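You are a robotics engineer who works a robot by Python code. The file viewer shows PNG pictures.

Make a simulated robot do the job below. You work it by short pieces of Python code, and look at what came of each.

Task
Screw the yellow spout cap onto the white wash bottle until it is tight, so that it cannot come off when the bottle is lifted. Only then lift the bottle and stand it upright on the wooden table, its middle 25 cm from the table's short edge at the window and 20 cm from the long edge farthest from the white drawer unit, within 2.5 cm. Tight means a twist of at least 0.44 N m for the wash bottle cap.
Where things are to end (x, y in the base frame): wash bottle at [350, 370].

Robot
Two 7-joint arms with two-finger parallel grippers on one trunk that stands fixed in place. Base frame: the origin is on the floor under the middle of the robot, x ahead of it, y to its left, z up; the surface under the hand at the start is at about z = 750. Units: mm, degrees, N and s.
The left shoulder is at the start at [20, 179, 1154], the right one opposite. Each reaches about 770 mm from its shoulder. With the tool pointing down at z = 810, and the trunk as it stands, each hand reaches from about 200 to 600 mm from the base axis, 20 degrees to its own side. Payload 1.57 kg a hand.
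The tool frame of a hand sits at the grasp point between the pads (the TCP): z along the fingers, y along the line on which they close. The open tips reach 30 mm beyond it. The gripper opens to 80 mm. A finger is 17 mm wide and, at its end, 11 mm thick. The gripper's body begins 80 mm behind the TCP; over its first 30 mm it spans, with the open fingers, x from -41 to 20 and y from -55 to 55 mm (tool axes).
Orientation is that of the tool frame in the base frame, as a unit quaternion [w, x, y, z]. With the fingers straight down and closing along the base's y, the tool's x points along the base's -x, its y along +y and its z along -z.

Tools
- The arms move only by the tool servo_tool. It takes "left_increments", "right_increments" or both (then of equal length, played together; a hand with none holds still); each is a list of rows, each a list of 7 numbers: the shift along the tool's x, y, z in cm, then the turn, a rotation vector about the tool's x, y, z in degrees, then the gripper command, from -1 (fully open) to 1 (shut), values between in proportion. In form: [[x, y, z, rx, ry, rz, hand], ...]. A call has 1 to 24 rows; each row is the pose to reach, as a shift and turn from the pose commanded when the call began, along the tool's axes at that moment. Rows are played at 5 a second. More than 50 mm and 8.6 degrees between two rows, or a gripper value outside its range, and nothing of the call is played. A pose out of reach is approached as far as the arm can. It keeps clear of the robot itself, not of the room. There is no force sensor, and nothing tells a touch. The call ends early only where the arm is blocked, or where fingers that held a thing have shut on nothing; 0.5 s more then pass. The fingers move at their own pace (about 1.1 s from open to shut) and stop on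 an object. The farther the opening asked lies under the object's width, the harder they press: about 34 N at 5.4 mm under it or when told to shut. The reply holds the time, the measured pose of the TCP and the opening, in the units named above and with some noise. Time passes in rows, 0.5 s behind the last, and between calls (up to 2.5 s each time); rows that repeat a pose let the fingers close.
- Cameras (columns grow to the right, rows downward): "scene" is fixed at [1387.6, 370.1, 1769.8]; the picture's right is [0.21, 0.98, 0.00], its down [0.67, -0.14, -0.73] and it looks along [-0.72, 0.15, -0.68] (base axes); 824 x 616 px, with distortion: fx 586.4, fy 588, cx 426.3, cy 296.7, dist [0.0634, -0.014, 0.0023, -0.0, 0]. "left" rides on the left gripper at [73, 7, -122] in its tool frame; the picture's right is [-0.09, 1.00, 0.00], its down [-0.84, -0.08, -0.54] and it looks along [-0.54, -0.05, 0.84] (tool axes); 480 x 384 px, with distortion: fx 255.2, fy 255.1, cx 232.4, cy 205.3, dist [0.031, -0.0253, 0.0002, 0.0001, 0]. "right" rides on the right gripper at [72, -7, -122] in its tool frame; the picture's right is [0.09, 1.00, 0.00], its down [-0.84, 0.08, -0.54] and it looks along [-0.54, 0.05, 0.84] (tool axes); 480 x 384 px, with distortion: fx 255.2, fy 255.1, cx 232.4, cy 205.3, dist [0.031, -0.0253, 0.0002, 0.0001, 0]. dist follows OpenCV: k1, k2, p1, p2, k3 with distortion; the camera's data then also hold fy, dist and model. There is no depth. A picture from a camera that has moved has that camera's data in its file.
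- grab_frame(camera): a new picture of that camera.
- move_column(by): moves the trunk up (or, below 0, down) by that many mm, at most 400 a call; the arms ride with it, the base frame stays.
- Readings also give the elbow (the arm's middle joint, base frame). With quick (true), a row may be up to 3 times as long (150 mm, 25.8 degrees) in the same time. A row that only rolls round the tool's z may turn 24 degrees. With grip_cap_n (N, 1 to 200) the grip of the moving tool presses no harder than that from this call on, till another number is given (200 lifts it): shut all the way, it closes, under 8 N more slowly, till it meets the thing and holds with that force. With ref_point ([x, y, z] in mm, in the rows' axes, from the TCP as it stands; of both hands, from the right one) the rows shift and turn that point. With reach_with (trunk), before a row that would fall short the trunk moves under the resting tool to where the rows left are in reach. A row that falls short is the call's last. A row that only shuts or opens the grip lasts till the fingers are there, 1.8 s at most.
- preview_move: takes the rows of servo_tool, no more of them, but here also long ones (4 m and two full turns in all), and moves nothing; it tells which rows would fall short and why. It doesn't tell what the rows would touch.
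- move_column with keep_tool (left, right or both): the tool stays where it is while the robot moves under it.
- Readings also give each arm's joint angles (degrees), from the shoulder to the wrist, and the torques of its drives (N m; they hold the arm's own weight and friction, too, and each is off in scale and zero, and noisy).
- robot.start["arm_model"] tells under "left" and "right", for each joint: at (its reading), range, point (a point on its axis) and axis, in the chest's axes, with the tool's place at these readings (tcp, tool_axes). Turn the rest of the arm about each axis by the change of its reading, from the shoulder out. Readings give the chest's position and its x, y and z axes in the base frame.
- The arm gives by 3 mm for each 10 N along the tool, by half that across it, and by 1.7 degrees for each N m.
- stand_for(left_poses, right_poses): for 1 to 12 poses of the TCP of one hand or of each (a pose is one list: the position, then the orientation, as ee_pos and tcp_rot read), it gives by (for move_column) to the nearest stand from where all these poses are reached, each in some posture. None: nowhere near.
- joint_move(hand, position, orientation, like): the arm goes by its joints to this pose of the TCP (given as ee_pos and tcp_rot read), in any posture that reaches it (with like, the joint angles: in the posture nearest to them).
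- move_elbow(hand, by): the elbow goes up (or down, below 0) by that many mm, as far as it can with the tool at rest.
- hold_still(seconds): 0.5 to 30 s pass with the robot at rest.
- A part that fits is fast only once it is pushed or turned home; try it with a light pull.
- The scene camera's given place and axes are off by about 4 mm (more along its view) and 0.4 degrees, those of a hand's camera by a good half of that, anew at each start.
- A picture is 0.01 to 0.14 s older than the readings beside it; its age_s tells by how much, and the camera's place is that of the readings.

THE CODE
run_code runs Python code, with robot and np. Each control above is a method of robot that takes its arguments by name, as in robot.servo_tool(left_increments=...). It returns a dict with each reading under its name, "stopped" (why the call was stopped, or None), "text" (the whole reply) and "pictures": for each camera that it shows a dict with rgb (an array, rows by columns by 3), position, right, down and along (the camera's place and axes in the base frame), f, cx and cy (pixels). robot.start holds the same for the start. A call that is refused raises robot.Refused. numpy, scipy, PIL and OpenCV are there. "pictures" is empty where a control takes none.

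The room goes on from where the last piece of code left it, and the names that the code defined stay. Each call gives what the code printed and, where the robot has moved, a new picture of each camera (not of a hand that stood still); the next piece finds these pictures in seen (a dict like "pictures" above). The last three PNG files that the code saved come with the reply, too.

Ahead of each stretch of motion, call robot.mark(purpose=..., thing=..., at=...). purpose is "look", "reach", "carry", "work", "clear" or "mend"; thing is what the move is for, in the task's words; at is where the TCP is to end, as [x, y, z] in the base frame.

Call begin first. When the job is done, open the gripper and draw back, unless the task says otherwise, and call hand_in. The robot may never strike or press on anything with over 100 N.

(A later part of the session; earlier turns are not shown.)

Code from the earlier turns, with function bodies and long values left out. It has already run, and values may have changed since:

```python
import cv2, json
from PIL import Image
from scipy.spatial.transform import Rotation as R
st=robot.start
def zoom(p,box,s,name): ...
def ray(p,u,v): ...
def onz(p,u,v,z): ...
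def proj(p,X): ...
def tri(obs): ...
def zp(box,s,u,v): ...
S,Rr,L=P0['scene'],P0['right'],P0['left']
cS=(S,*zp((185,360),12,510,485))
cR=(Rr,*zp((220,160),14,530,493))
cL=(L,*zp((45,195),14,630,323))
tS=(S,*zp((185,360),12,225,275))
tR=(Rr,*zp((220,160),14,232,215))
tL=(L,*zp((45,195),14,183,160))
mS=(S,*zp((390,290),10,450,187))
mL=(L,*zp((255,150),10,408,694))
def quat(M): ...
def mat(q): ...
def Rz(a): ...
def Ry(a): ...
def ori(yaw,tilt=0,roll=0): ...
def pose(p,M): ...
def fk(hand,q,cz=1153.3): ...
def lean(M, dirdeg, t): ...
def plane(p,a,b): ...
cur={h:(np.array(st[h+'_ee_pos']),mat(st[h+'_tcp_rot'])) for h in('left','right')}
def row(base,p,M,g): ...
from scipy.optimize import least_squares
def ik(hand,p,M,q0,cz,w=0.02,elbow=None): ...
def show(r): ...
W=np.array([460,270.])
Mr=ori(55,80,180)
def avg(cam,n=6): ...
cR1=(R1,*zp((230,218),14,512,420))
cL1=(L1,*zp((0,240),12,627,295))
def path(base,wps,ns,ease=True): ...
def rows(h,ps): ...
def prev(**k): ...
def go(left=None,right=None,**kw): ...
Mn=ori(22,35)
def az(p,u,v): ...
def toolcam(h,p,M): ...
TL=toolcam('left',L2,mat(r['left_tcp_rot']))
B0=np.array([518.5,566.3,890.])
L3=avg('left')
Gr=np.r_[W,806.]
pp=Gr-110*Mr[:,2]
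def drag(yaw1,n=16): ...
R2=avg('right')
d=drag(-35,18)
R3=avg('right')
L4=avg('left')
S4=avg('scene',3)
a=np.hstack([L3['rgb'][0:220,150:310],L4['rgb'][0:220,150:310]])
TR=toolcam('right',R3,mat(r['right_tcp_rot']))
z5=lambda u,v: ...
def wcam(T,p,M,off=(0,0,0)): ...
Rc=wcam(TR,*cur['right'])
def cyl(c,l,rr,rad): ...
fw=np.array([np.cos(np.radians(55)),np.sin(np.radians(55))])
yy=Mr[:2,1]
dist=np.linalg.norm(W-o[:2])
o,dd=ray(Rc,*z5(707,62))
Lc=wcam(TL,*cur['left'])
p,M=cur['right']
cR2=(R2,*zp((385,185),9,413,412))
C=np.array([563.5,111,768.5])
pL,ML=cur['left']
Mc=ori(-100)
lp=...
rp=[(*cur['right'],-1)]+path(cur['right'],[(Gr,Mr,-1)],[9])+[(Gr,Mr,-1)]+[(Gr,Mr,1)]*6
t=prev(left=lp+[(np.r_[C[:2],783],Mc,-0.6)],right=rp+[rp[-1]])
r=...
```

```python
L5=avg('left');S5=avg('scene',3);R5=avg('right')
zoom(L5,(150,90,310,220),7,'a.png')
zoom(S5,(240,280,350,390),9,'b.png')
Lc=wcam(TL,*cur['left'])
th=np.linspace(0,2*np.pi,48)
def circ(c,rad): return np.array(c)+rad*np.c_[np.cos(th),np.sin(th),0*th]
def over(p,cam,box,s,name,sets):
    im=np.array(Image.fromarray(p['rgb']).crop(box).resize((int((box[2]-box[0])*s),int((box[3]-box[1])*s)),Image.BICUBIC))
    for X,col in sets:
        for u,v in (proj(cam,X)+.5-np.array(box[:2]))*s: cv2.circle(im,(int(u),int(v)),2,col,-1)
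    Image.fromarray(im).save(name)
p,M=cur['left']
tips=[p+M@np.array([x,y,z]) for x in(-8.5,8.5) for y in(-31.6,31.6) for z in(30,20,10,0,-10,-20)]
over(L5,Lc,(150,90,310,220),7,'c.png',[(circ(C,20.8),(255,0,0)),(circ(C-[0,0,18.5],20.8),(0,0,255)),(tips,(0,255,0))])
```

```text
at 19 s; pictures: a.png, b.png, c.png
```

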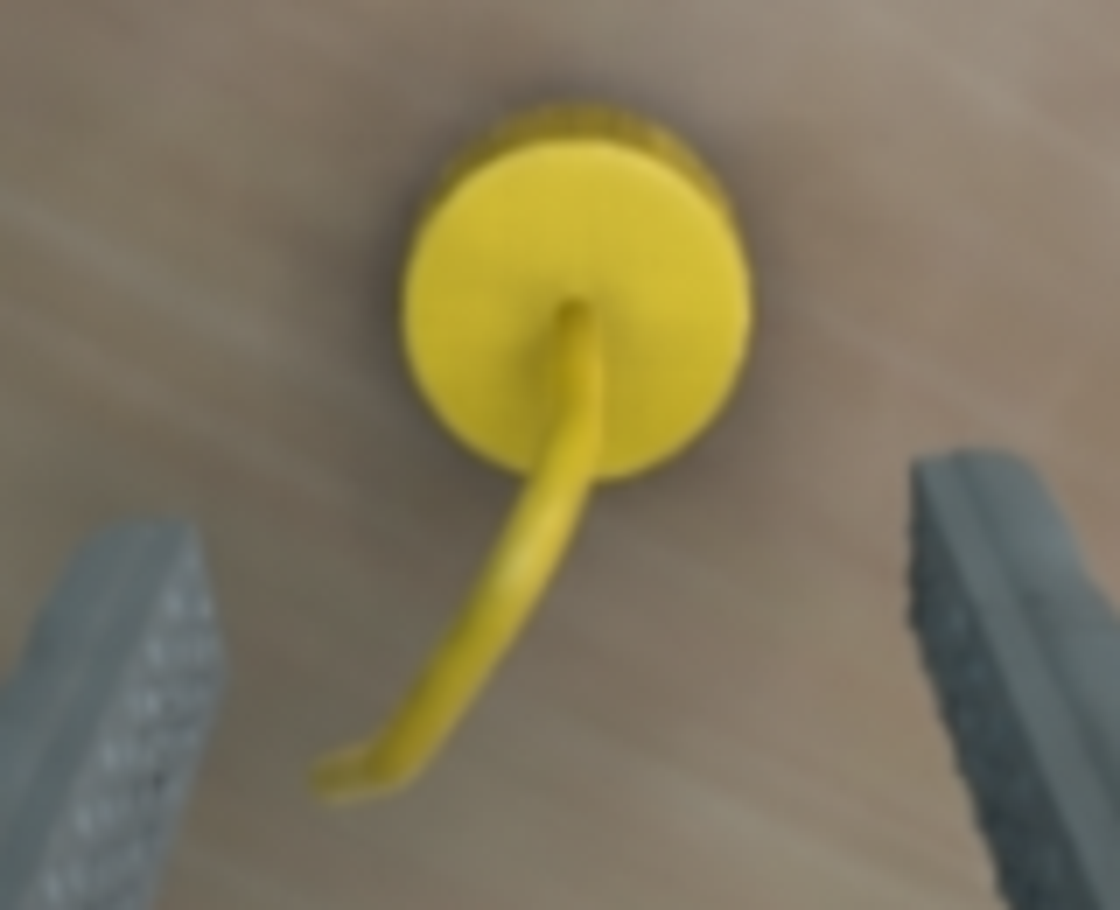

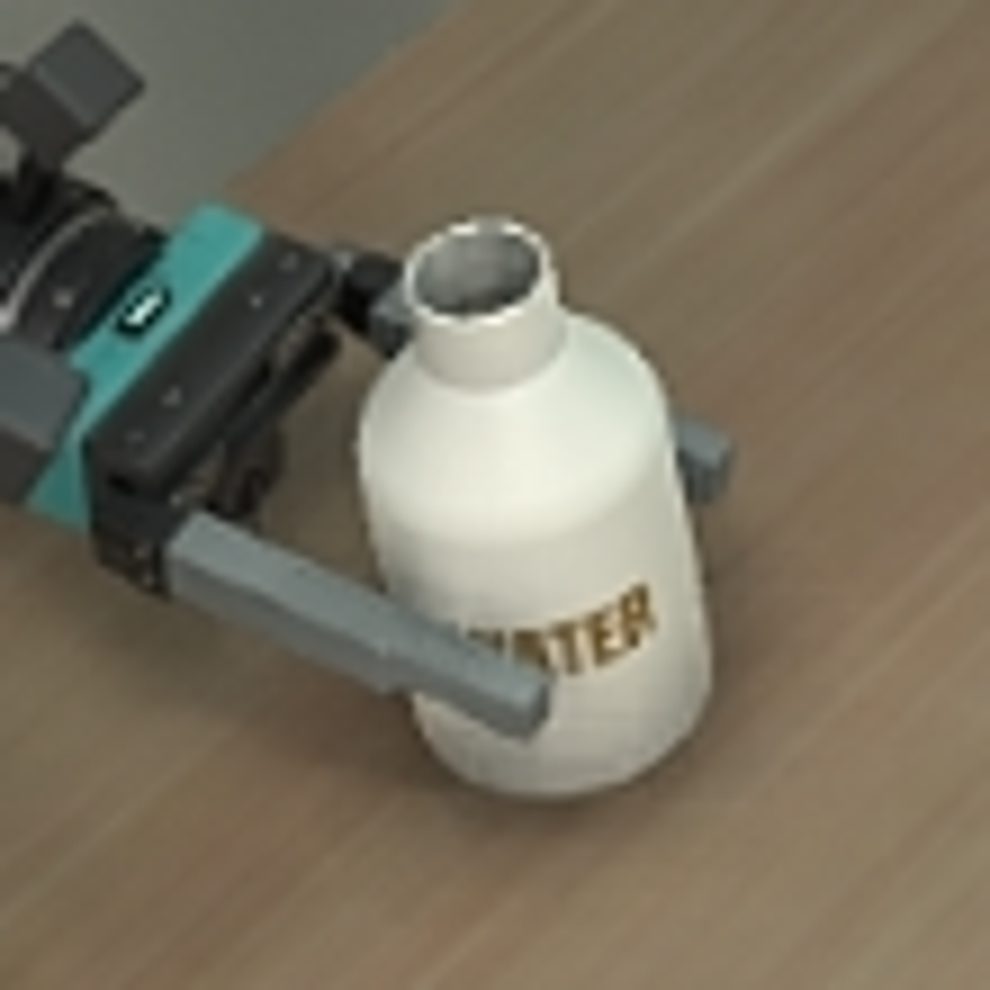

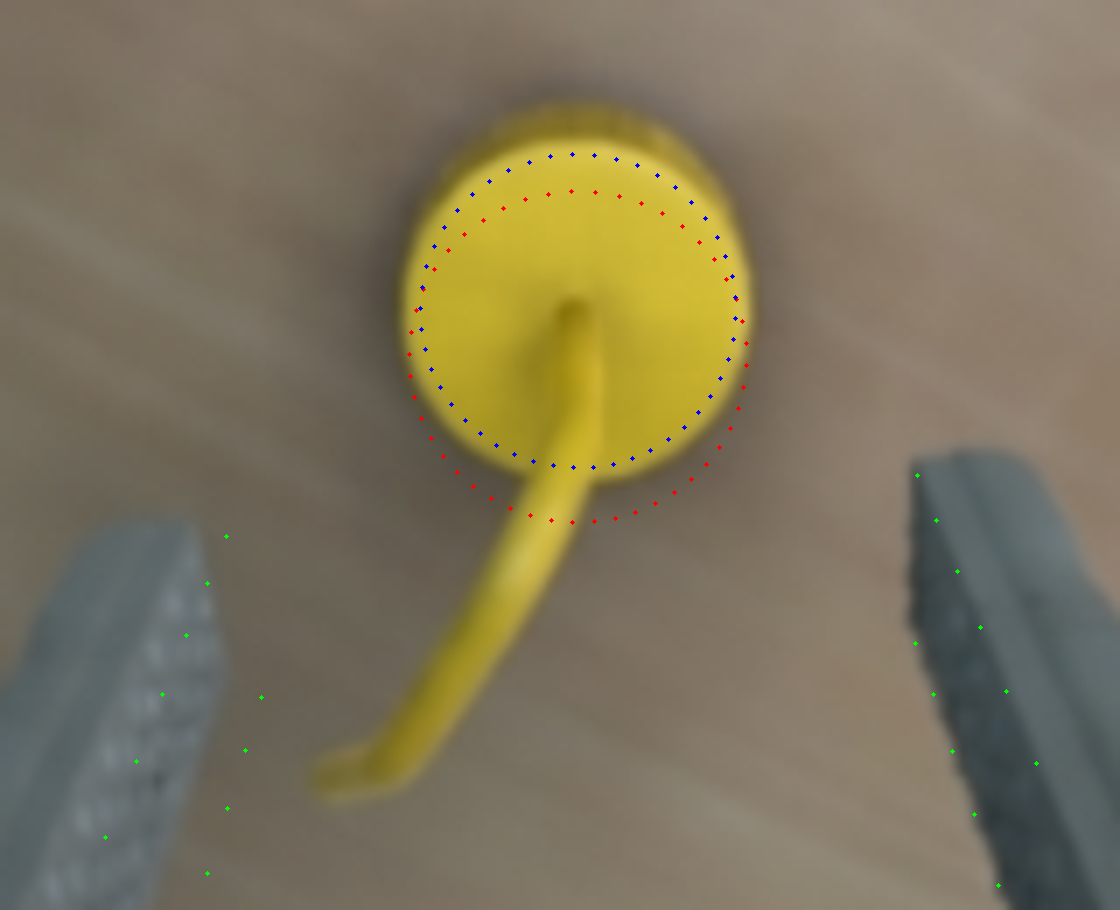

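```python
a=np.vstack([L5['rgb'][300:350,40:410],R3['rgb'][300:350,40:410]]);Image.fromarray(a).resize((370*4,400),Image.BICUBIC).save('a.png')
z7=lambda u,v:zp((150,90),7,u,v)
hp={ 'L':('left',np.array([315.4,472.7,1141.2]),mat(st['left_tcp_rot'])),'L1':('left',np.array([315.4,472.7,991.2]),mat(st['left_tcp_rot'])),
 'L2':('left',np.array([472.0,549.1,958.4]),Mn@R.from_rotvec([.25,.2,.05],degrees=True).as_matrix()),'L3':('left',B0-20*Mn[:,2],Mn),'L4':('left',d[-1][0],d[-1][1]@R.from_rotvec([-.2,-.2,0],degrees=True).as_matrix()),'L5':('left',cur['left'][0]+[0,-.7,0],cur['left'][1]),
 'R':('right',np.array([397.6,48.2,1065.2]),mat(st['right_tcp_rot'])),'R1':('right',np.array([397.6,48.2,915.2]),mat(st['right_tcp_rot'])),'R2':('right',pp+[0,0,1],Mr)}
obs=[('L','cap',cL[1:]),('L1','cap',cL1[1:]),('R','cap',cR[1:]),('R1','cap',cR1[1:]),('R2','cap',cR2[1:]),('S','cap',cS[1:]),('L5','cap',z7(577,314)),
 ('L','tip',tL[1:]),('R','tip',tR[1:]),('S','tip',tS[1:]),('R1','tip',zp((230,218),14,120,128)),('L1','tip',zp((0,240),12,112,168)),('L5','tip',z7(328,783)),
 ('L','m0',mL[1:]),('L2','m0',zp((175,60),9,508,845)),('S','m0',mS[1:]),('L3','m0',zp((150,0),4,321,775)),
 ('L4','m1',zp((150,0),4,321,774)),('S','m1',zp((200,240),7,650,490)),('R2','m1',z5(585,50))]
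own=[('left',(1,-1),z5(173,830)),('left',(-1,-1),z5(200,937)),('left',(1,1),z5(820,775)),('left',(-1,1),z5(813,888)),
 ('right',(1,-1),z5(207,790)),('right',(-1,-1),z5(212,890)),('right',(1,1),z5(833,847)),('right',(-1,1),z5(807,945))]
cross=[((1,-1),zp((0,0),5,400,292)),((-1,-1),zp((0,0),5,400,205)),((1,1),zp((0,0),5,697,724)),((-1,1),zp((0,0),5,685,653)))]
scr=[('left',0,-1,(66,335)),('left',1,-1,(132.5,331)),('left',1,1,(301.5,321.5)),('left',0,1,(373.5,318.5)),('right',0,-1,(96,315.5)),('right',1,-1,(164,319)),('right',1,1,(321,327.5)),('right',0,1,(383.5,331))]
names=list(hp);pn=['cap','tip','m0','m1'];p0=np.array([[563.5,112,768.5],[518,66,785],[519,566,897],[460,270,897]])
def adj(T,x):
    c=dict(T);A=np.array([T['right'],T['down'],T['along']]).T
    c['position']=T['position']+A@x[:3];A=A@R.from_rotvec(x[3:],degrees=True).as_matrix()
    c['right'],c['down'],c['along']=A.T;return c
def unpack(x):
    T={'left':adj(TL,x[:6]),'right':adj(TR,x[6:12])};cams={'S':adj(S,x[12:18])};po={}
    for i,n in enumerate(names):
        h,p,M=hp[n];e=x[18+6*i:24+6*i];po[n]=(p+e[:3],M@R.from_rotvec(e[3:],degrees=True).as_matrix());cams[n]=wcam(T[h],*po[n])
    k=18+6*len(names);return T,cams,po,dict(zip(pn,p0+x[k:k+12].reshape(4,3))),x[k+12:]
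def res(x):
    T,cams,po,pt,g=unpack(x);o=[]
    for c,n,uv in obs:o+=list((proj(cams[c],pt[n])[0]-uv)/(0.5 if n=='cap' else 0.8))
    f=lambda s:np.array([s[0]*(8+g[0]),s[1]*(39.9+g[1]),30+g[2]])
    for h,s,uv in own:o+=list((proj(T[h],f(s))[0]-uv)/0.9)
    for s,uv in cross:o+=list((proj(cams['L4'],po['R2'][0]+po['R2'][1]@f(s))[0]-uv)/1.0)
    for h,i,s,uv in scr:o+=list((proj(T[h],[20+g[3],s*([33,18][i]+g[4+i]),-88+g[6+i]])[0]-uv)/0.8)
    o+=list(x[:12]/np.tile([2,2,2.5,.22,.22,.22],2))+list(x[12:18]/[4,4,6,.4,.4,.4])+list(x[18:18+6*len(names)]/np.tile([.7,.7,.7,.12,.12,.12],len(names)))+list(g/[1,.5,1,1,9,9,9,9])
    return np.array(o)
sol=least_squares(res,np.zeros(18+6*len(names)+12+8))
T,cams,po,pt,g=unpack(sol.x);print(sol.x[:18].round(2),{k:v.round(1) for k,v in pt.items()},g.round(1));print(sol.fun[:80].round(1))
cov=np.linalg.inv(sol.jac.T@sol.jac);print(np.sqrt(np.diag(cov))[-20:-8].round(1))
over(L5,cams['L5'],(150,90,310,220),7,'c.png',[(circ(pt['cap'],20.8),(255,0,0)),(circ(pt['cap']-[0,0,18.5],20.8),(0,0,255))])
over(R2,cams['R2'],(385,185,480,295),9,'b.png',[(circ(pt['cap'],20.8),(255,0,0)),(circ(np.r_[pt['cap'][:2],750],20.8),(0,0,255))])
```

```text
Traceback (most recent call last):
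  File "code21", line 13
    cross=[((1,-1),zp((0,0),5,400,292)),((-1,-1),zp((0,0),5,400,205)),((1,1),zp((0,0),5,697,724)),((-1,1),zp((0,0),5,685,653)))]
                                                                                                                              ^
SyntaxError: closing parenthesis ')' does not match opening parenthesis '['
at 19 s; pictures: none, as the robot has not moved
```

```python
a=np.vstack([L5['rgb'][300:350,40:410],R3['rgb'][300:350,40:410]]);Image.fromarray(a).resize((370*4,400),Image.BICUBIC).save('a.png')
z7=lambda u,v:zp((150,90),7,u,v)
hp={ 'L':('left',np.array([315.4,472.7,1141.2]),mat(st['left_tcp_rot'])),'L1':('left',np.array([315.4,472.7,991.2]),mat(st['left_tcp_rot'])),
 'L2':('left',np.array([472.0,549.1,958.4]),Mn@R.from_rotvec([.25,.2,.05],degrees=True).as_matrix()),'L3':('left',B0-20*Mn[:,2],Mn),'L4':('left',d[-1][0],d[-1][1]@R.from_rotvec([-.2,-.2,0],degrees=True).as_matrix()),'L5':('left',cur['left'][0]+[0,-.7,0],cur['left'][1]),
 'R':('right',np.array([397.6,48.2,1065.2]),mat(st['right_tcp_rot'])),'R1':('right',np.array([397.6,48.2,915.2]),mat(st['right_tcp_rot'])),'R2':('right',pp+[0,0,1],Mr)}
obs=[('L','cap',cL[1:]),('L1','cap',cL1[1:]),('R','cap',cR[1:]),('R1','cap',cR1[1:]),('R2','cap',cR2[1:]),('S','cap',cS[1:]),('L5','cap',z7(577,314)),
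 ('L','tip',tL[1:]),('R','tip',tR[1:]),('S','tip',tS[1:]),('R1','tip',zp((230,218),14,120,128)),('L1','tip',zp((0,240),12,112,168)),('L5','tip',z7(328,783)),
 ('L','m0',mL[1:]),('L2','m0',zp((175,60),9,508,845)),('S','m0',mS[1:]),('L3','m0',zp((150,0),4,321,775)),
 ('L4','m1',zp((150,0),4,321,774)),('S','m1',zp((200,240),7,650,490)),('R2','m1',z5(585,50))]
own=[('left',(1,-1),z5(173,830)),('left',(-1,-1),z5(200,937)),('left',(1,1),z5(820,775)),('left',(-1,1),z5(813,888)),
 ('right',(1,-1),z5(207,790)),('right',(-1,-1),z5(212,890)),('right',(1,1),z5(833,847)),('right',(-1,1),z5(807,945))]
z05=lambda u,v:zp((0,0),5,u,v)
cross=[((1,-1),z05(400,292)),((-1,-1),z05(400,205)),((1,1),z05(697,724)),((-1,1),z05(685,653))]
scr=[('left',0,-1,(66,335)),('left',1,-1,(132.5,331)),('left',1,1,(301.5,321.5)),('left',0,1,(373.5,318.5)),('right',0,-1,(96,315.5)),('right',1,-1,(164,319)),('right',1,1,(321,327.5)),('right',0,1,(383.5,331))]
names=list(hp);pn=['cap','tip','m0','m1'];p0=np.array([[563.5,112,768.5],[518,66,785],[519,566,897],[460,270,897]])
def adj(T,x):
    c=dict(T);A=np.array([T['right'],T['down'],T['along']]).T
    c['position']=T['position']+A@x[:3];A=A@R.from_rotvec(x[3:],degrees=True).as_matrix()
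    c['right'],c['down'],c['along']=A.T;return c
def unpack(x):
    T={'left':adj(TL,x[:6]),'right':adj(TR,x[6:12])};cams={'S':adj(S,x[12:18])};po={}
    for i,n in enumerate(names):
        h,p,M=hp[n];e=x[18+6*i:24+6*i];po[n]=(p+e[:3],M@R.from_rotvec(e[3:],degrees=True).as_matrix());cams[n]=wcam(T[h],*po[n])
    k=18+6*len(names);return T,cams,po,dict(zip(pn,p0+x[k:k+12].reshape(4,3))),x[k+12:]
def res(x):
    T,cams,po,pt,g=unpack(x);o=[]
    for c,n,uv in obs:o+=list((proj(cams[c],pt[n])[0]-uv)/(0.5 if n=='cap' else 0.8))
    f=lambda s:np.array([s[0]*(8+g[0]),s[1]*(39.9+g[1]),30+g[2]])
    for h,s,uv in own:o+=list((proj(T[h],f(s))[0]-uv)/0.9)
    for s,uv in cross:o+=list((proj(cams['L4'],po['R2'][0]+po['R2'][1]@f(s))[0]-uv)/1.0)
    for h,i,s,uv in scr:o+=list((proj(T[h],[20+g[3],s*([33,18][i]+g[4+i]),-88+g[6+i]])[0]-uv)/0.8)
    o+=list(x[:12]/np.tile([2,2,2.5,.22,.22,.22],2))+list(x[12:18]/[4,4,6,.4,.4,.4])+list(x[18:18+6*len(names)]/np.tile([.7,.7,.7,.12,.12,.12],len(names)))+list(g/[1,.5,1,1,9,9,9,9])
    return np.array(o)
sol=least_squares(res,np.zeros(18+6*len(names)+12+8))
T,cams,po,pt,g=unpack(sol.x);print(sol.x[:18].round(2),{k:v.round(1) for k,v in pt.items()},g.round(1));print(sol.fun[:80].round(1))
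cov=np.linalg.inv(sol.jac.T@sol.jac);print(np.sqrt(np.diag(cov))[-20:-8].round(1))
over(L5,cams['L5'],(150,90,310,220),7,'c.png',[(circ(pt['cap'],20.8),(255,0,0)),(circ(pt['cap']-[0,0,18.5],20.8),(0,0,255))])
over(R2,cams['R2'],(385,185,480,295),9,'b.png',[(circ(pt['cap'],20.8),(255,0,0)),(circ(np.r_[pt['cap'][:2],750],20.8),(0,0,255))])
```

```text
[ 1.43  1.37  1.61 -0.16  0.11 -0.13 -0.69 -0.59 -2.86 -0.16  0.21 -0.08
 -0.97  0.84 -1.63 -0.16 -0.21 -0.25] {'cap': array([566. , 113.6, 768.6]), 'tip': array([519.8,  67.4, 784.2]), 'm0': array([516.9, 566.3, 900.6]), 'm1': array([460.5, 269.6, 899.6])} [-0.4  0.8 -0.6 -0.3  0.1  0.2 -1.3 -1.3]
[-0.  -0.2  0.2  0.3  0.3 -0.1  0.9  0.6  0.1  0.6  0.   0.5 -0.2  0.3
  0.   0.5 -0.  -0.4  0.3 -0.6 -0.3 -0.1 -0.5  0.1  0.3 -0.6 -0.4  0.2
 -0.5  0.5  0.2 -0.3  0.5 -0.4  0.1 -0.4 -0.6  0.3  0.1 -0.4  0.7  0.1
  0.6 -0.6 -0.3  0.2  0.2 -0.7 -0.4 -0.1 -0.5  1.3 -0.2 -0.7 -0.  -0.1
 -0.   0.6 -0.1  0.4 -0.3 -0.5  0.5 -0.2  0.  -0.1 -0.1  0.  -0.5  0.4
  0.3 -0.   0.   0.3 -0.1 -0.2  0.4 -0.3 -0.3 -0.1]
[0.7 0.5 1.  0.8 0.8 1.2 2.  0.9 1.4 0.8 0.8 0.7]
at 19 s; pictures: a.png, c.png, b.png
```

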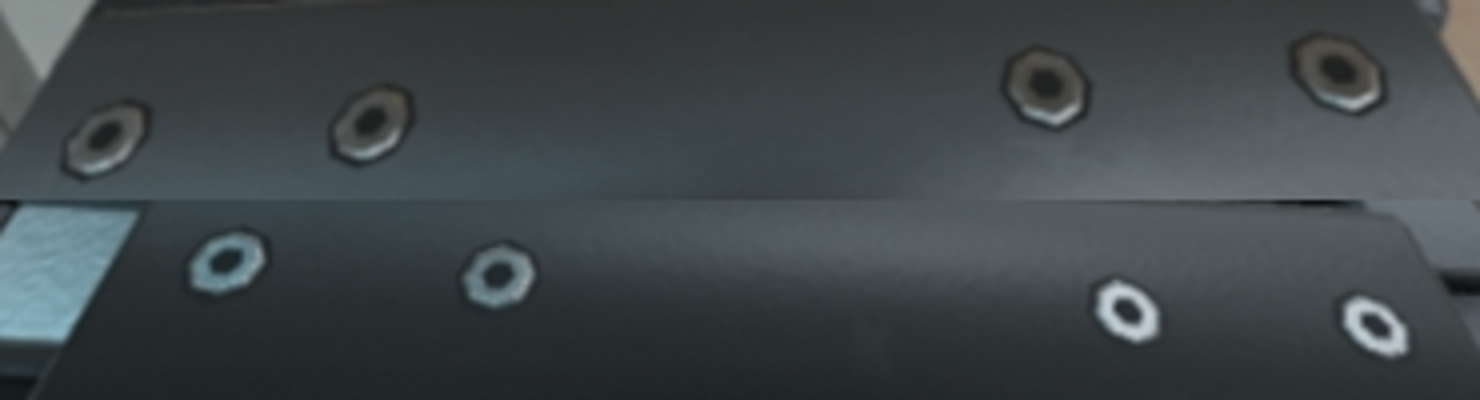

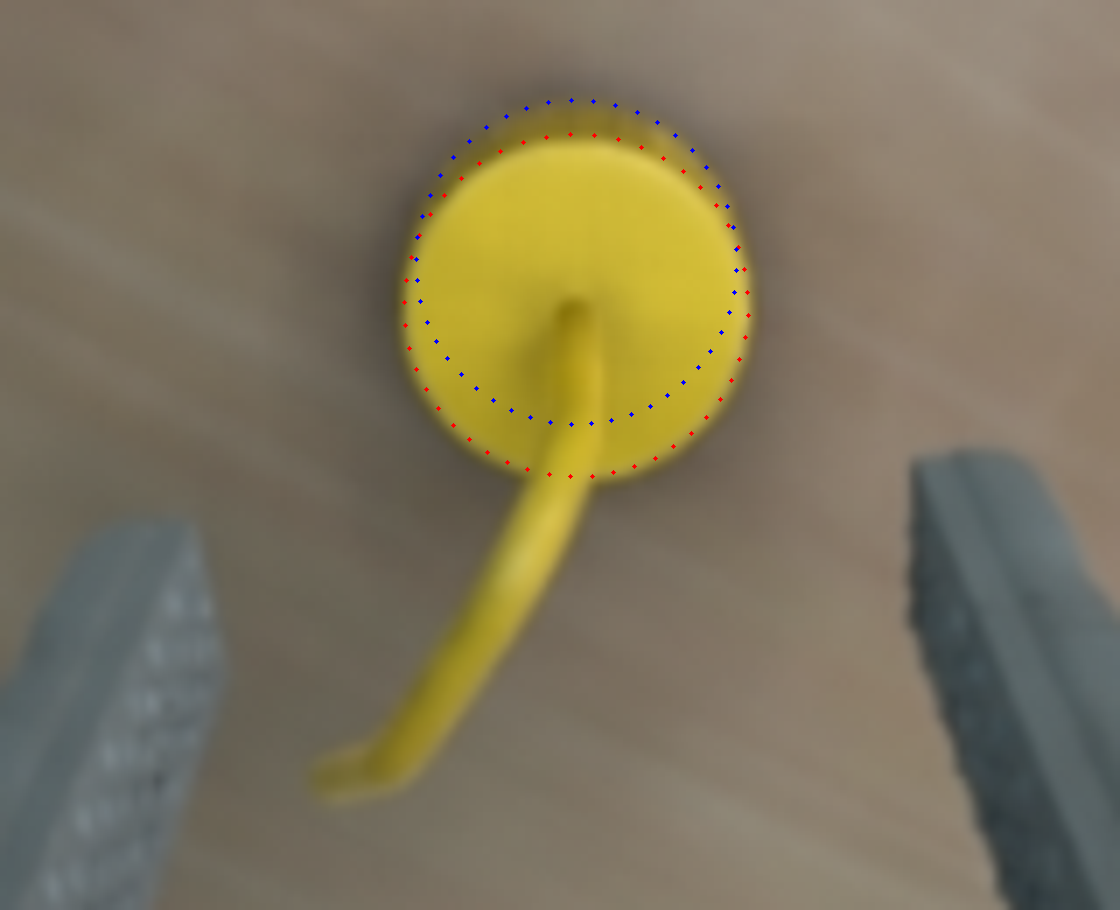

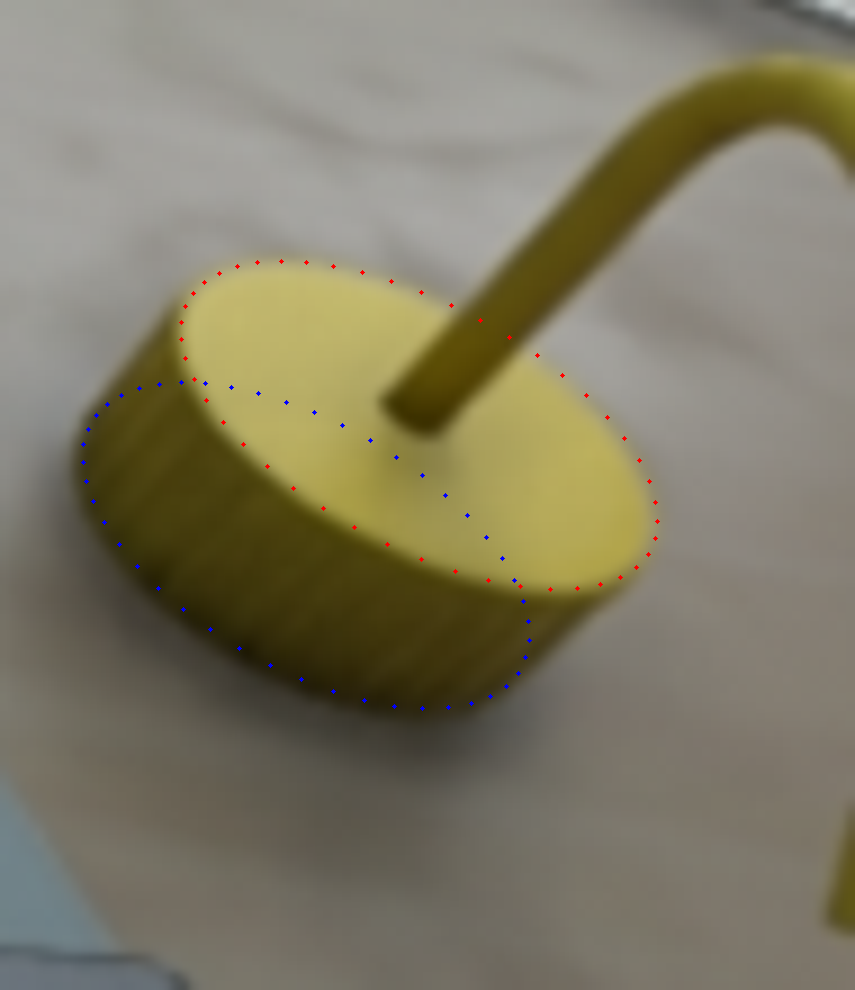

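```python
print(po['L5'][0]-cur['left'][0])
Cg=np.array([565.8,113.6,782.5])
lp=path(cur['left'],[(Cg,Mc,-0.6)],[6])+[(Cg,Mc,1)]
t=prev(left=lp);print(t)
if 'short' not in t:
    robot.mark(purpose='reach',thing='yellow spout cap',at=[float(x) for x in Cg])
    r=go(left=lp)
    L6=avg('left')
    def tc(c,rad): return circ(c,rad)
    over(L6,T['left'],(150,110,310,270),6,'a.png',[(circ([0,0,13.9],20.8),(255,0,0)),(circ([0,0,32.7],20.8),(0,0,255))])
```

```text
[-0.01505949 -0.71474273 -0.11697474]
every row is in reach
stopped: None t 22.1 chest [-0.0, -1.2, 1002.3]
left [566.2, 113.3, 782.4] dp [ 0.4 -0.3 -0.1] drot [-0.03 -0.32  0.14] w 40.9 
   q [99.5, -20.8, 127.7, 36.2, 56.6, 78.3, 71.0] tau [16.36, 1.12, -3.23, -3.05, -0.05, 0.12, -0.03] elb [301.9, 94.5, 1035.2]
right [458.7, 269.1, 806.2] dp [-1.3 -0.9  0.2] drot [ 0.16 -0.09 -0.07] w 73.2 
   q [69.4, 1.8, -97.3, 83.8, -16.6, -29.6, -88.1] tau [12.65, -1.34, 7.19, 1.62, -0.32, -0.17, -0.1] elb [292.4, -160.5, 897.5]
at 22 s; pictures: scene, left, a.png
```

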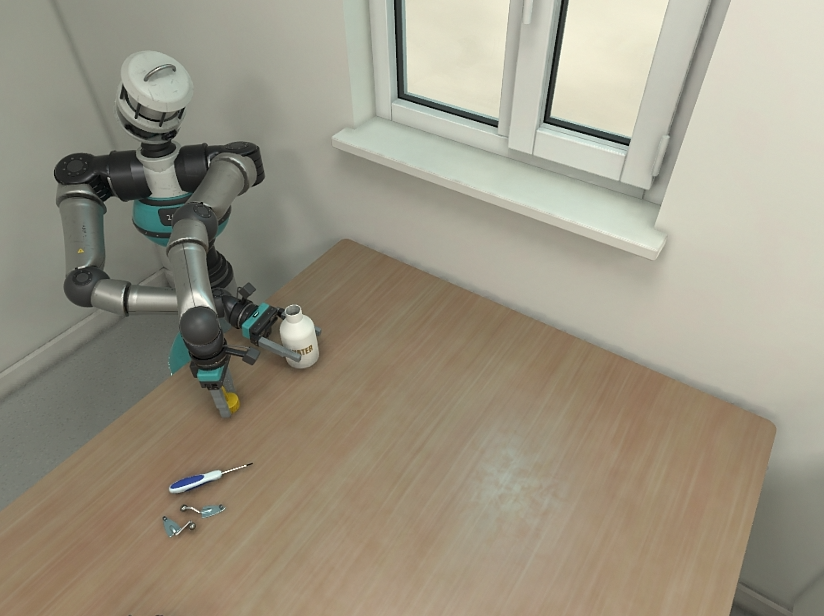

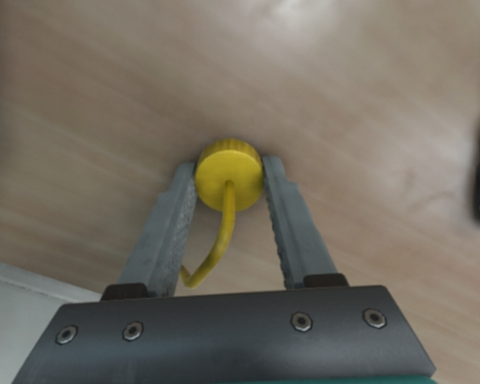

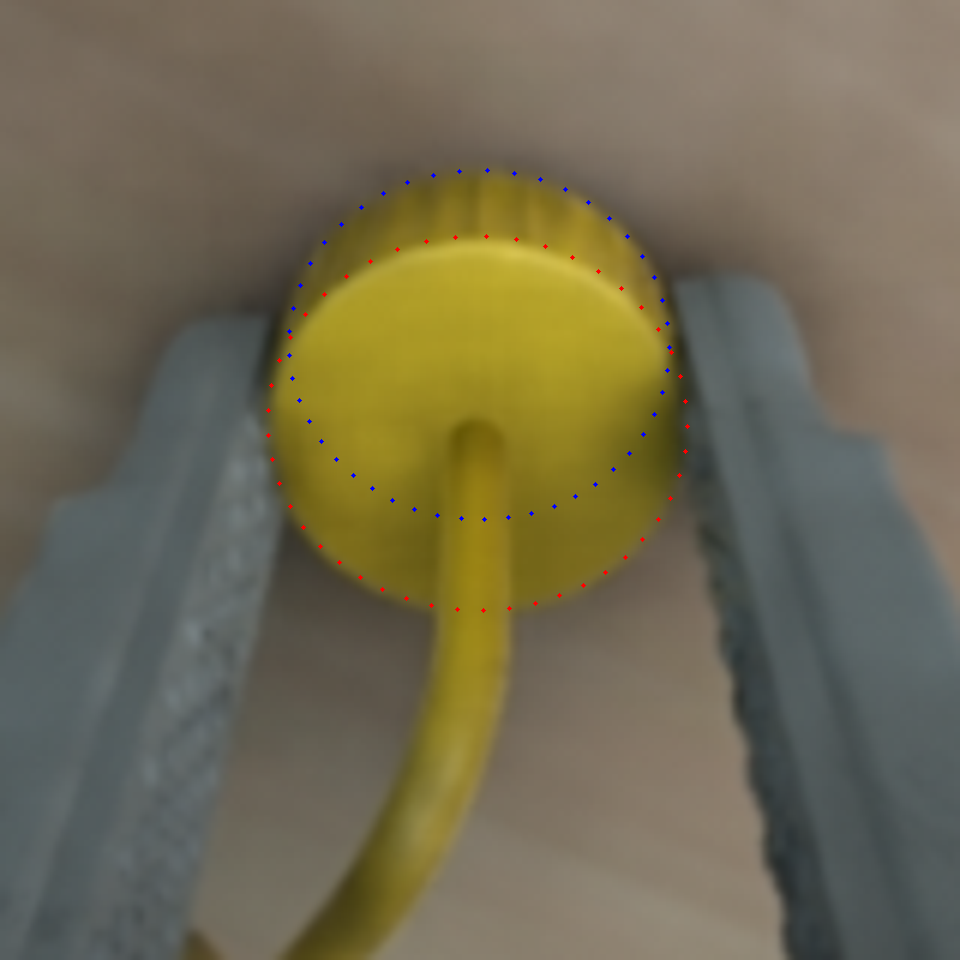

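```python
def bez(P,s):
    P=[np.array(p,float) for p in P]
    while len(P)>1:P=[a+(b-a)*s for a,b in zip(P[:-1],P[1:])]
    return P[0]
n=17;lp=[]
for i in range(1,n+1):
    s=i/n;se=0.5*s+0.5*(0.5-0.5*np.cos(np.pi*s))
    lp.append((bez([Cg,Cg+[-2,0,150],[520,190,960],[496,272,950]],se),ori(-100+130*max(0,i-1)/(n-1)),1))
t=prev(left=lp);print(t)
if 'short' not in t:
    robot.mark(purpose='carry',thing='yellow spout cap',at=[496,272,950])
    r=go(left=lp)
    L7=avg('left');S7=avg('scene',3);R7=avg('right')
    Lc=wcam(T['left'],*cur['left']);p,M=cur['left']
    over(L7,Lc,(150,60,330,240),6,'a.png',[(circ([460.5,269.6,900],17.2),(255,0,0)),(circ(p-[0,0,13.9],20.8),(0,255,0)),(circ(p-[0,0,32.7],20.8),(0,0,255))])
    over(S7,cams['S'],(250,250,350,380),8,'b.png',[(circ([460.5,269.6,900],17.2),(255,0,0)),(circ(p-[0,0,32.7],20.8),(0,0,255))])
```

```text
every row is in reach
stopped: None t 25.9 chest [-0.0, -1.1, 1002.6]
left [496.4, 272.5, 950.7] dp [0.4 0.5 0.7] drot [ 0.    0.   -0.13] w 40.9 
   q [118.3, -17.4, 110.4, 61.8, 61.3, 93.4, 169.7] tau [14.35, 0.18, -5.19, -2.36, 0.07, 0.04, 0.0] elb [277.2, 117.7, 1128.5]
right [458.8, 269.1, 806.2] dp [-1.2 -0.9  0.2] drot [ 0.02 -0.05  0.02] w 73.2 
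   q [69.4, 1.8, -97.3, 83.8, -16.7, -29.5, -88.1] tau [12.81, -1.87, 6.95, 1.42, -0.12, -0.19, -0.11] elb [292.4, -160.5, 897.5]
at 26 s; pictures: scene, left, a.png, b.png
```

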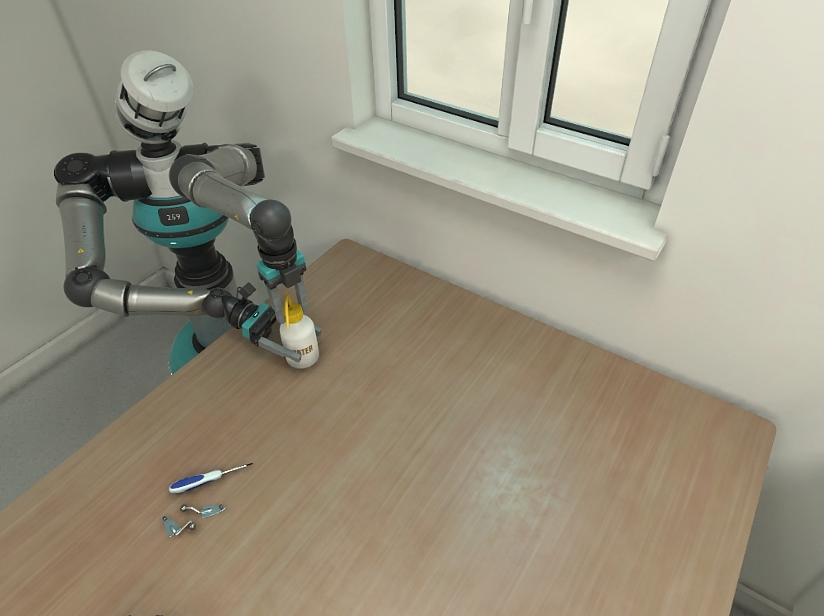

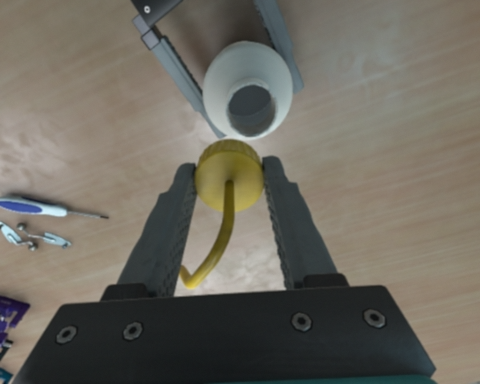

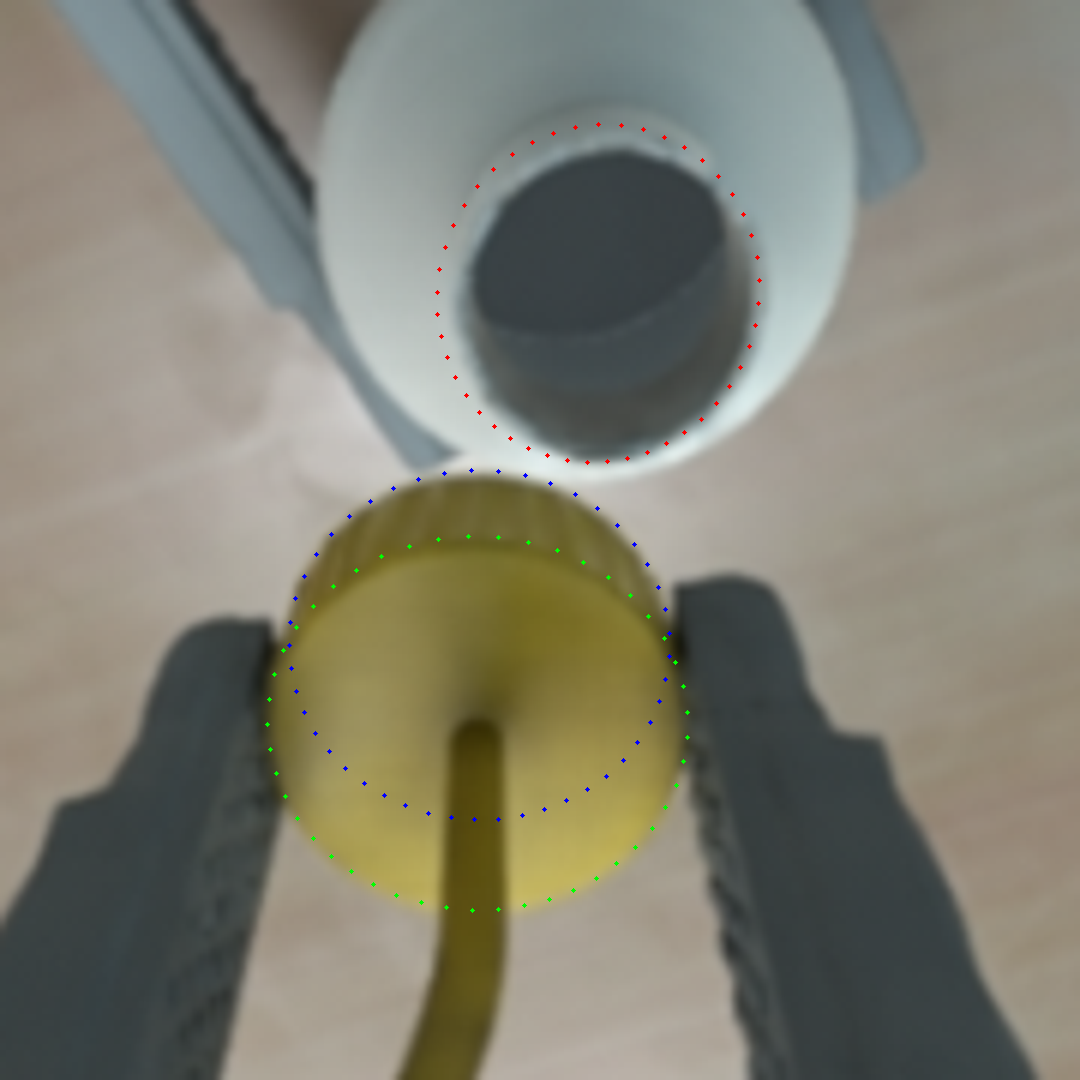

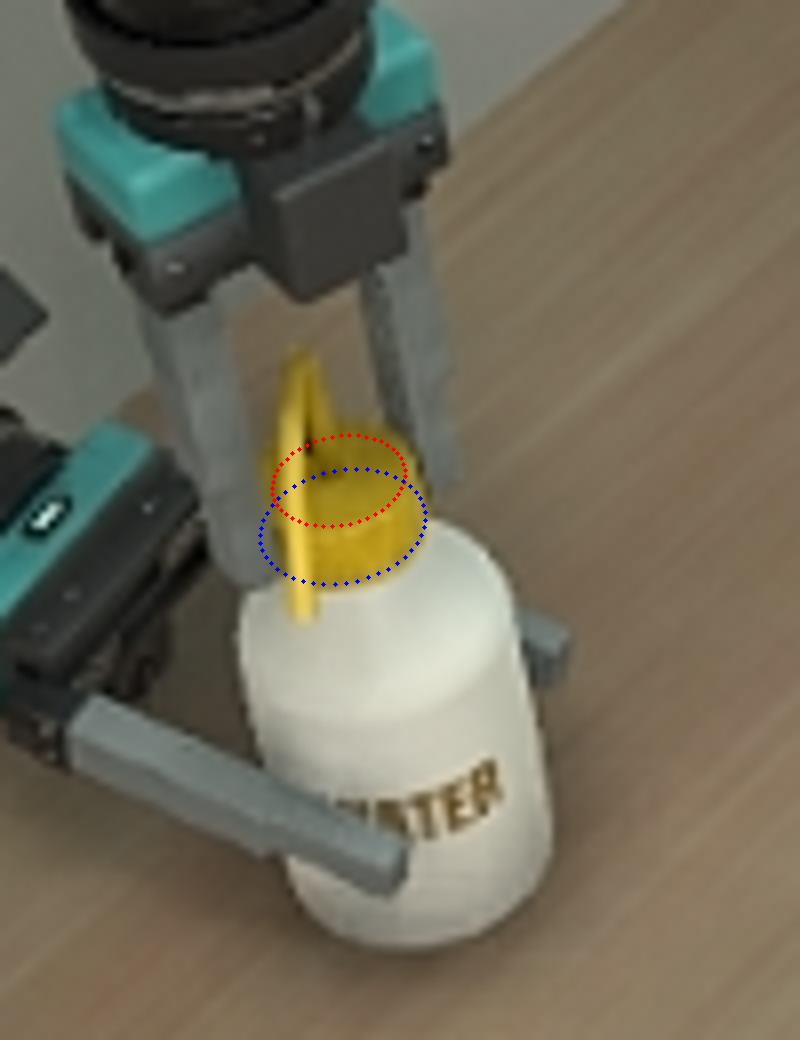

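```python
g=cv2.resize(cv2.cvtColor(L7['rgb'][60:240,150:330],cv2.COLOR_RGB2GRAY).astype(np.float32),None,fx=6,fy=6,interpolation=cv2.INTER_CUBIC)
from scipy.ndimage import map_coordinates,gaussian_filter1d
E=[]
for a in np.linspace(0,2*np.pi,40,endpoint=False):
    rr=np.arange(125,175.);v=map_coordinates(g,[305+rr*np.sin(a),613+rr*np.cos(a)],order=1);k=np.argmax(gaussian_filter1d(v,3,order=1))
    E.append(zp((150,60),6,613+rr[k]*np.cos(a)+.5,305+rr[k]*np.sin(a)+.5))
for z in(898,900,902):
    X=np.array([onz(Lc,*e,z)[:2] for e in E]);s=least_squares(lambda c:np.linalg.norm(X-c[:2],axis=1)-c[2],[460,270,15],loss='soft_l1',f_scale=.2);print(z,s.x.round(2),s.fun.std().round(2))
print('scene',onz(cams['S'],*zp((240,280),9,477,271),899.6).round(1),'before',onz(cams['S'],*zp((200,240),7,650,490),899.6).round(1))
Mo=np.array([460.6,271.3])
def rollrows(dz0,angs,dzs):
    r0=row(cur['left'],np.r_[Mo,dz0],cur['left'][1],1)
    return [r0]+[[r0[0],r0[1],r0[2]+dz/10,0,0,float(a),1] for a,dz in zip(angs,dzs)]
print(robot.preview_move(left_increments=rollrows(922,np.arange(15,346,15),np.zeros(23)))['text'])
Rc=wcam(T['right'],*cur['right'])
over(R7,Rc,(130,0,350,300),3.5,'a.png',[(circ(np.r_[Mo,z],17.2),(255,0,0)) for z in(877,885)]+[(circ(np.r_[Mo,z],37),(0,0,255)) for z in(755,800,838)])
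```

```text
898 [461.39 271.4   15.91] 0.41
900 [461.03 271.08  15.72] 0.4
902 [460.68 270.76  15.54] 0.4
scene [460.3 270.7 899.6] before [459.9 270.5 899.6]
every row is in reach
at 26 s; pictures: scene, a.png
```

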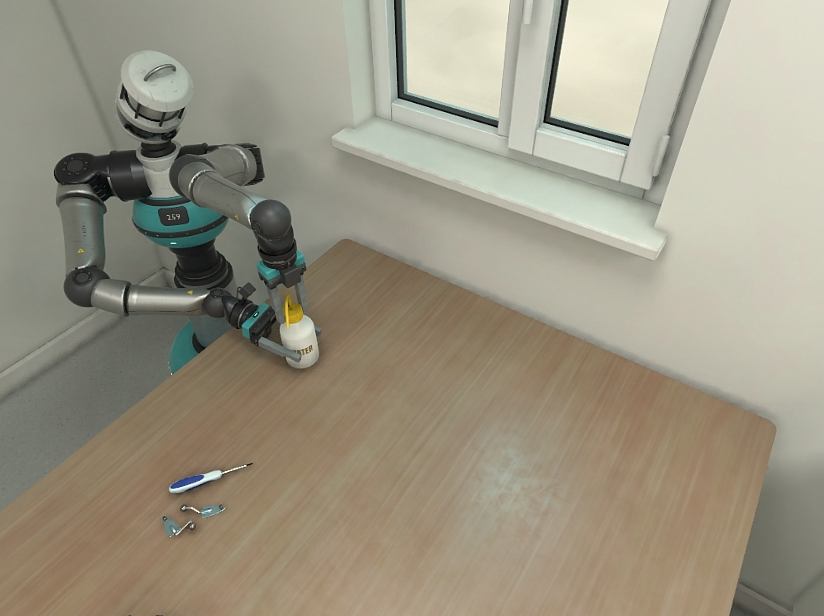

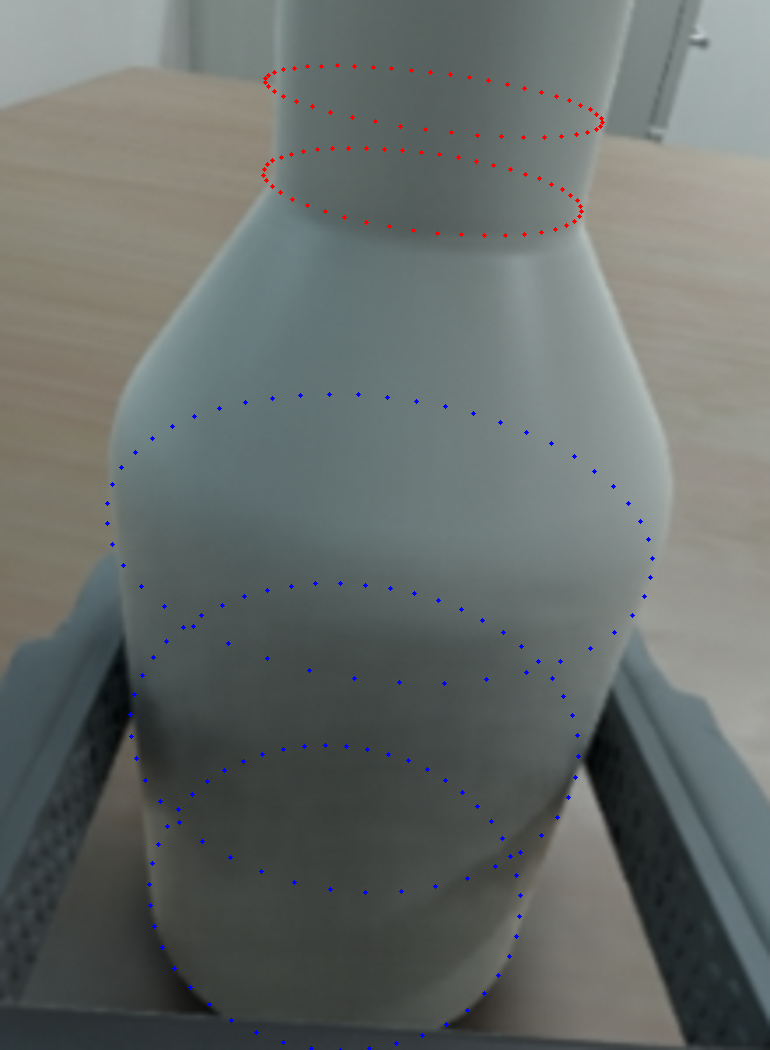

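```python
Mo=np.array([460.8,270.9]);Ms=ori(30)
lp=[(np.array([480,271.5,948]),Ms,1),(np.r_[Mo+[4,0],945],Ms,1)]+[(np.r_[Mo,z],Ms,1) for z in(941,937,933,929,925,921)]
robot.mark(purpose='carry',thing='yellow spout cap',at=[460.8,270.9,921])
r=go(left=lp)
def look(name=''):
    Ln=avg('left',3);Sn=avg('scene',3);Rn=avg('right',3);p,M=cur['left']
    over(Ln,T['left'],(150,80,310,240),5,'a.png',[(circ([0,0,13.9],20.8),(255,0,0)),(circ([0,0,32.7],20.8),(0,0,255))])
    over(Rn,Rc,(160,0,350,120),5,'b.png',[(circ(p-[0,0,32.7],20.8),(0,0,255))])
    zoom(Sn,(240,250,350,380),7,'c.png');return Ln,Rn,Sn
V8=look()
```

```text
stopped: None t 28.3 chest [-0.0, -1.2, 1002.6]
left [461.9, 271.1, 920.6] dp [ 1.1  0.2 -0.4] drot [-0.11 -0.03  0.09] w 40.9 
   q [125.5, -21.3, 122.2, 78.9, 54.0, 81.6, 164.6] tau [13.75, 0.31, -5.18, -3.91, 0.3, -0.04, 0.0] elb [258.1, 97.5, 1156.6]
right [460.3, 269.2, 805.9] dp [ 0.3 -0.8 -0.1] drot [ 0.08 -0.05  0.19] w 73.2 
   q [69.4, 1.7, -97.3, 83.7, -16.5, -29.5, -88.0] tau [12.19, -1.68, 7.02, 1.66, -0.44, 0.11, -0.17] elb [292.4, -160.5, 897.5]
at 28 s; pictures: scene, left, a.png, b.png, c.png
```

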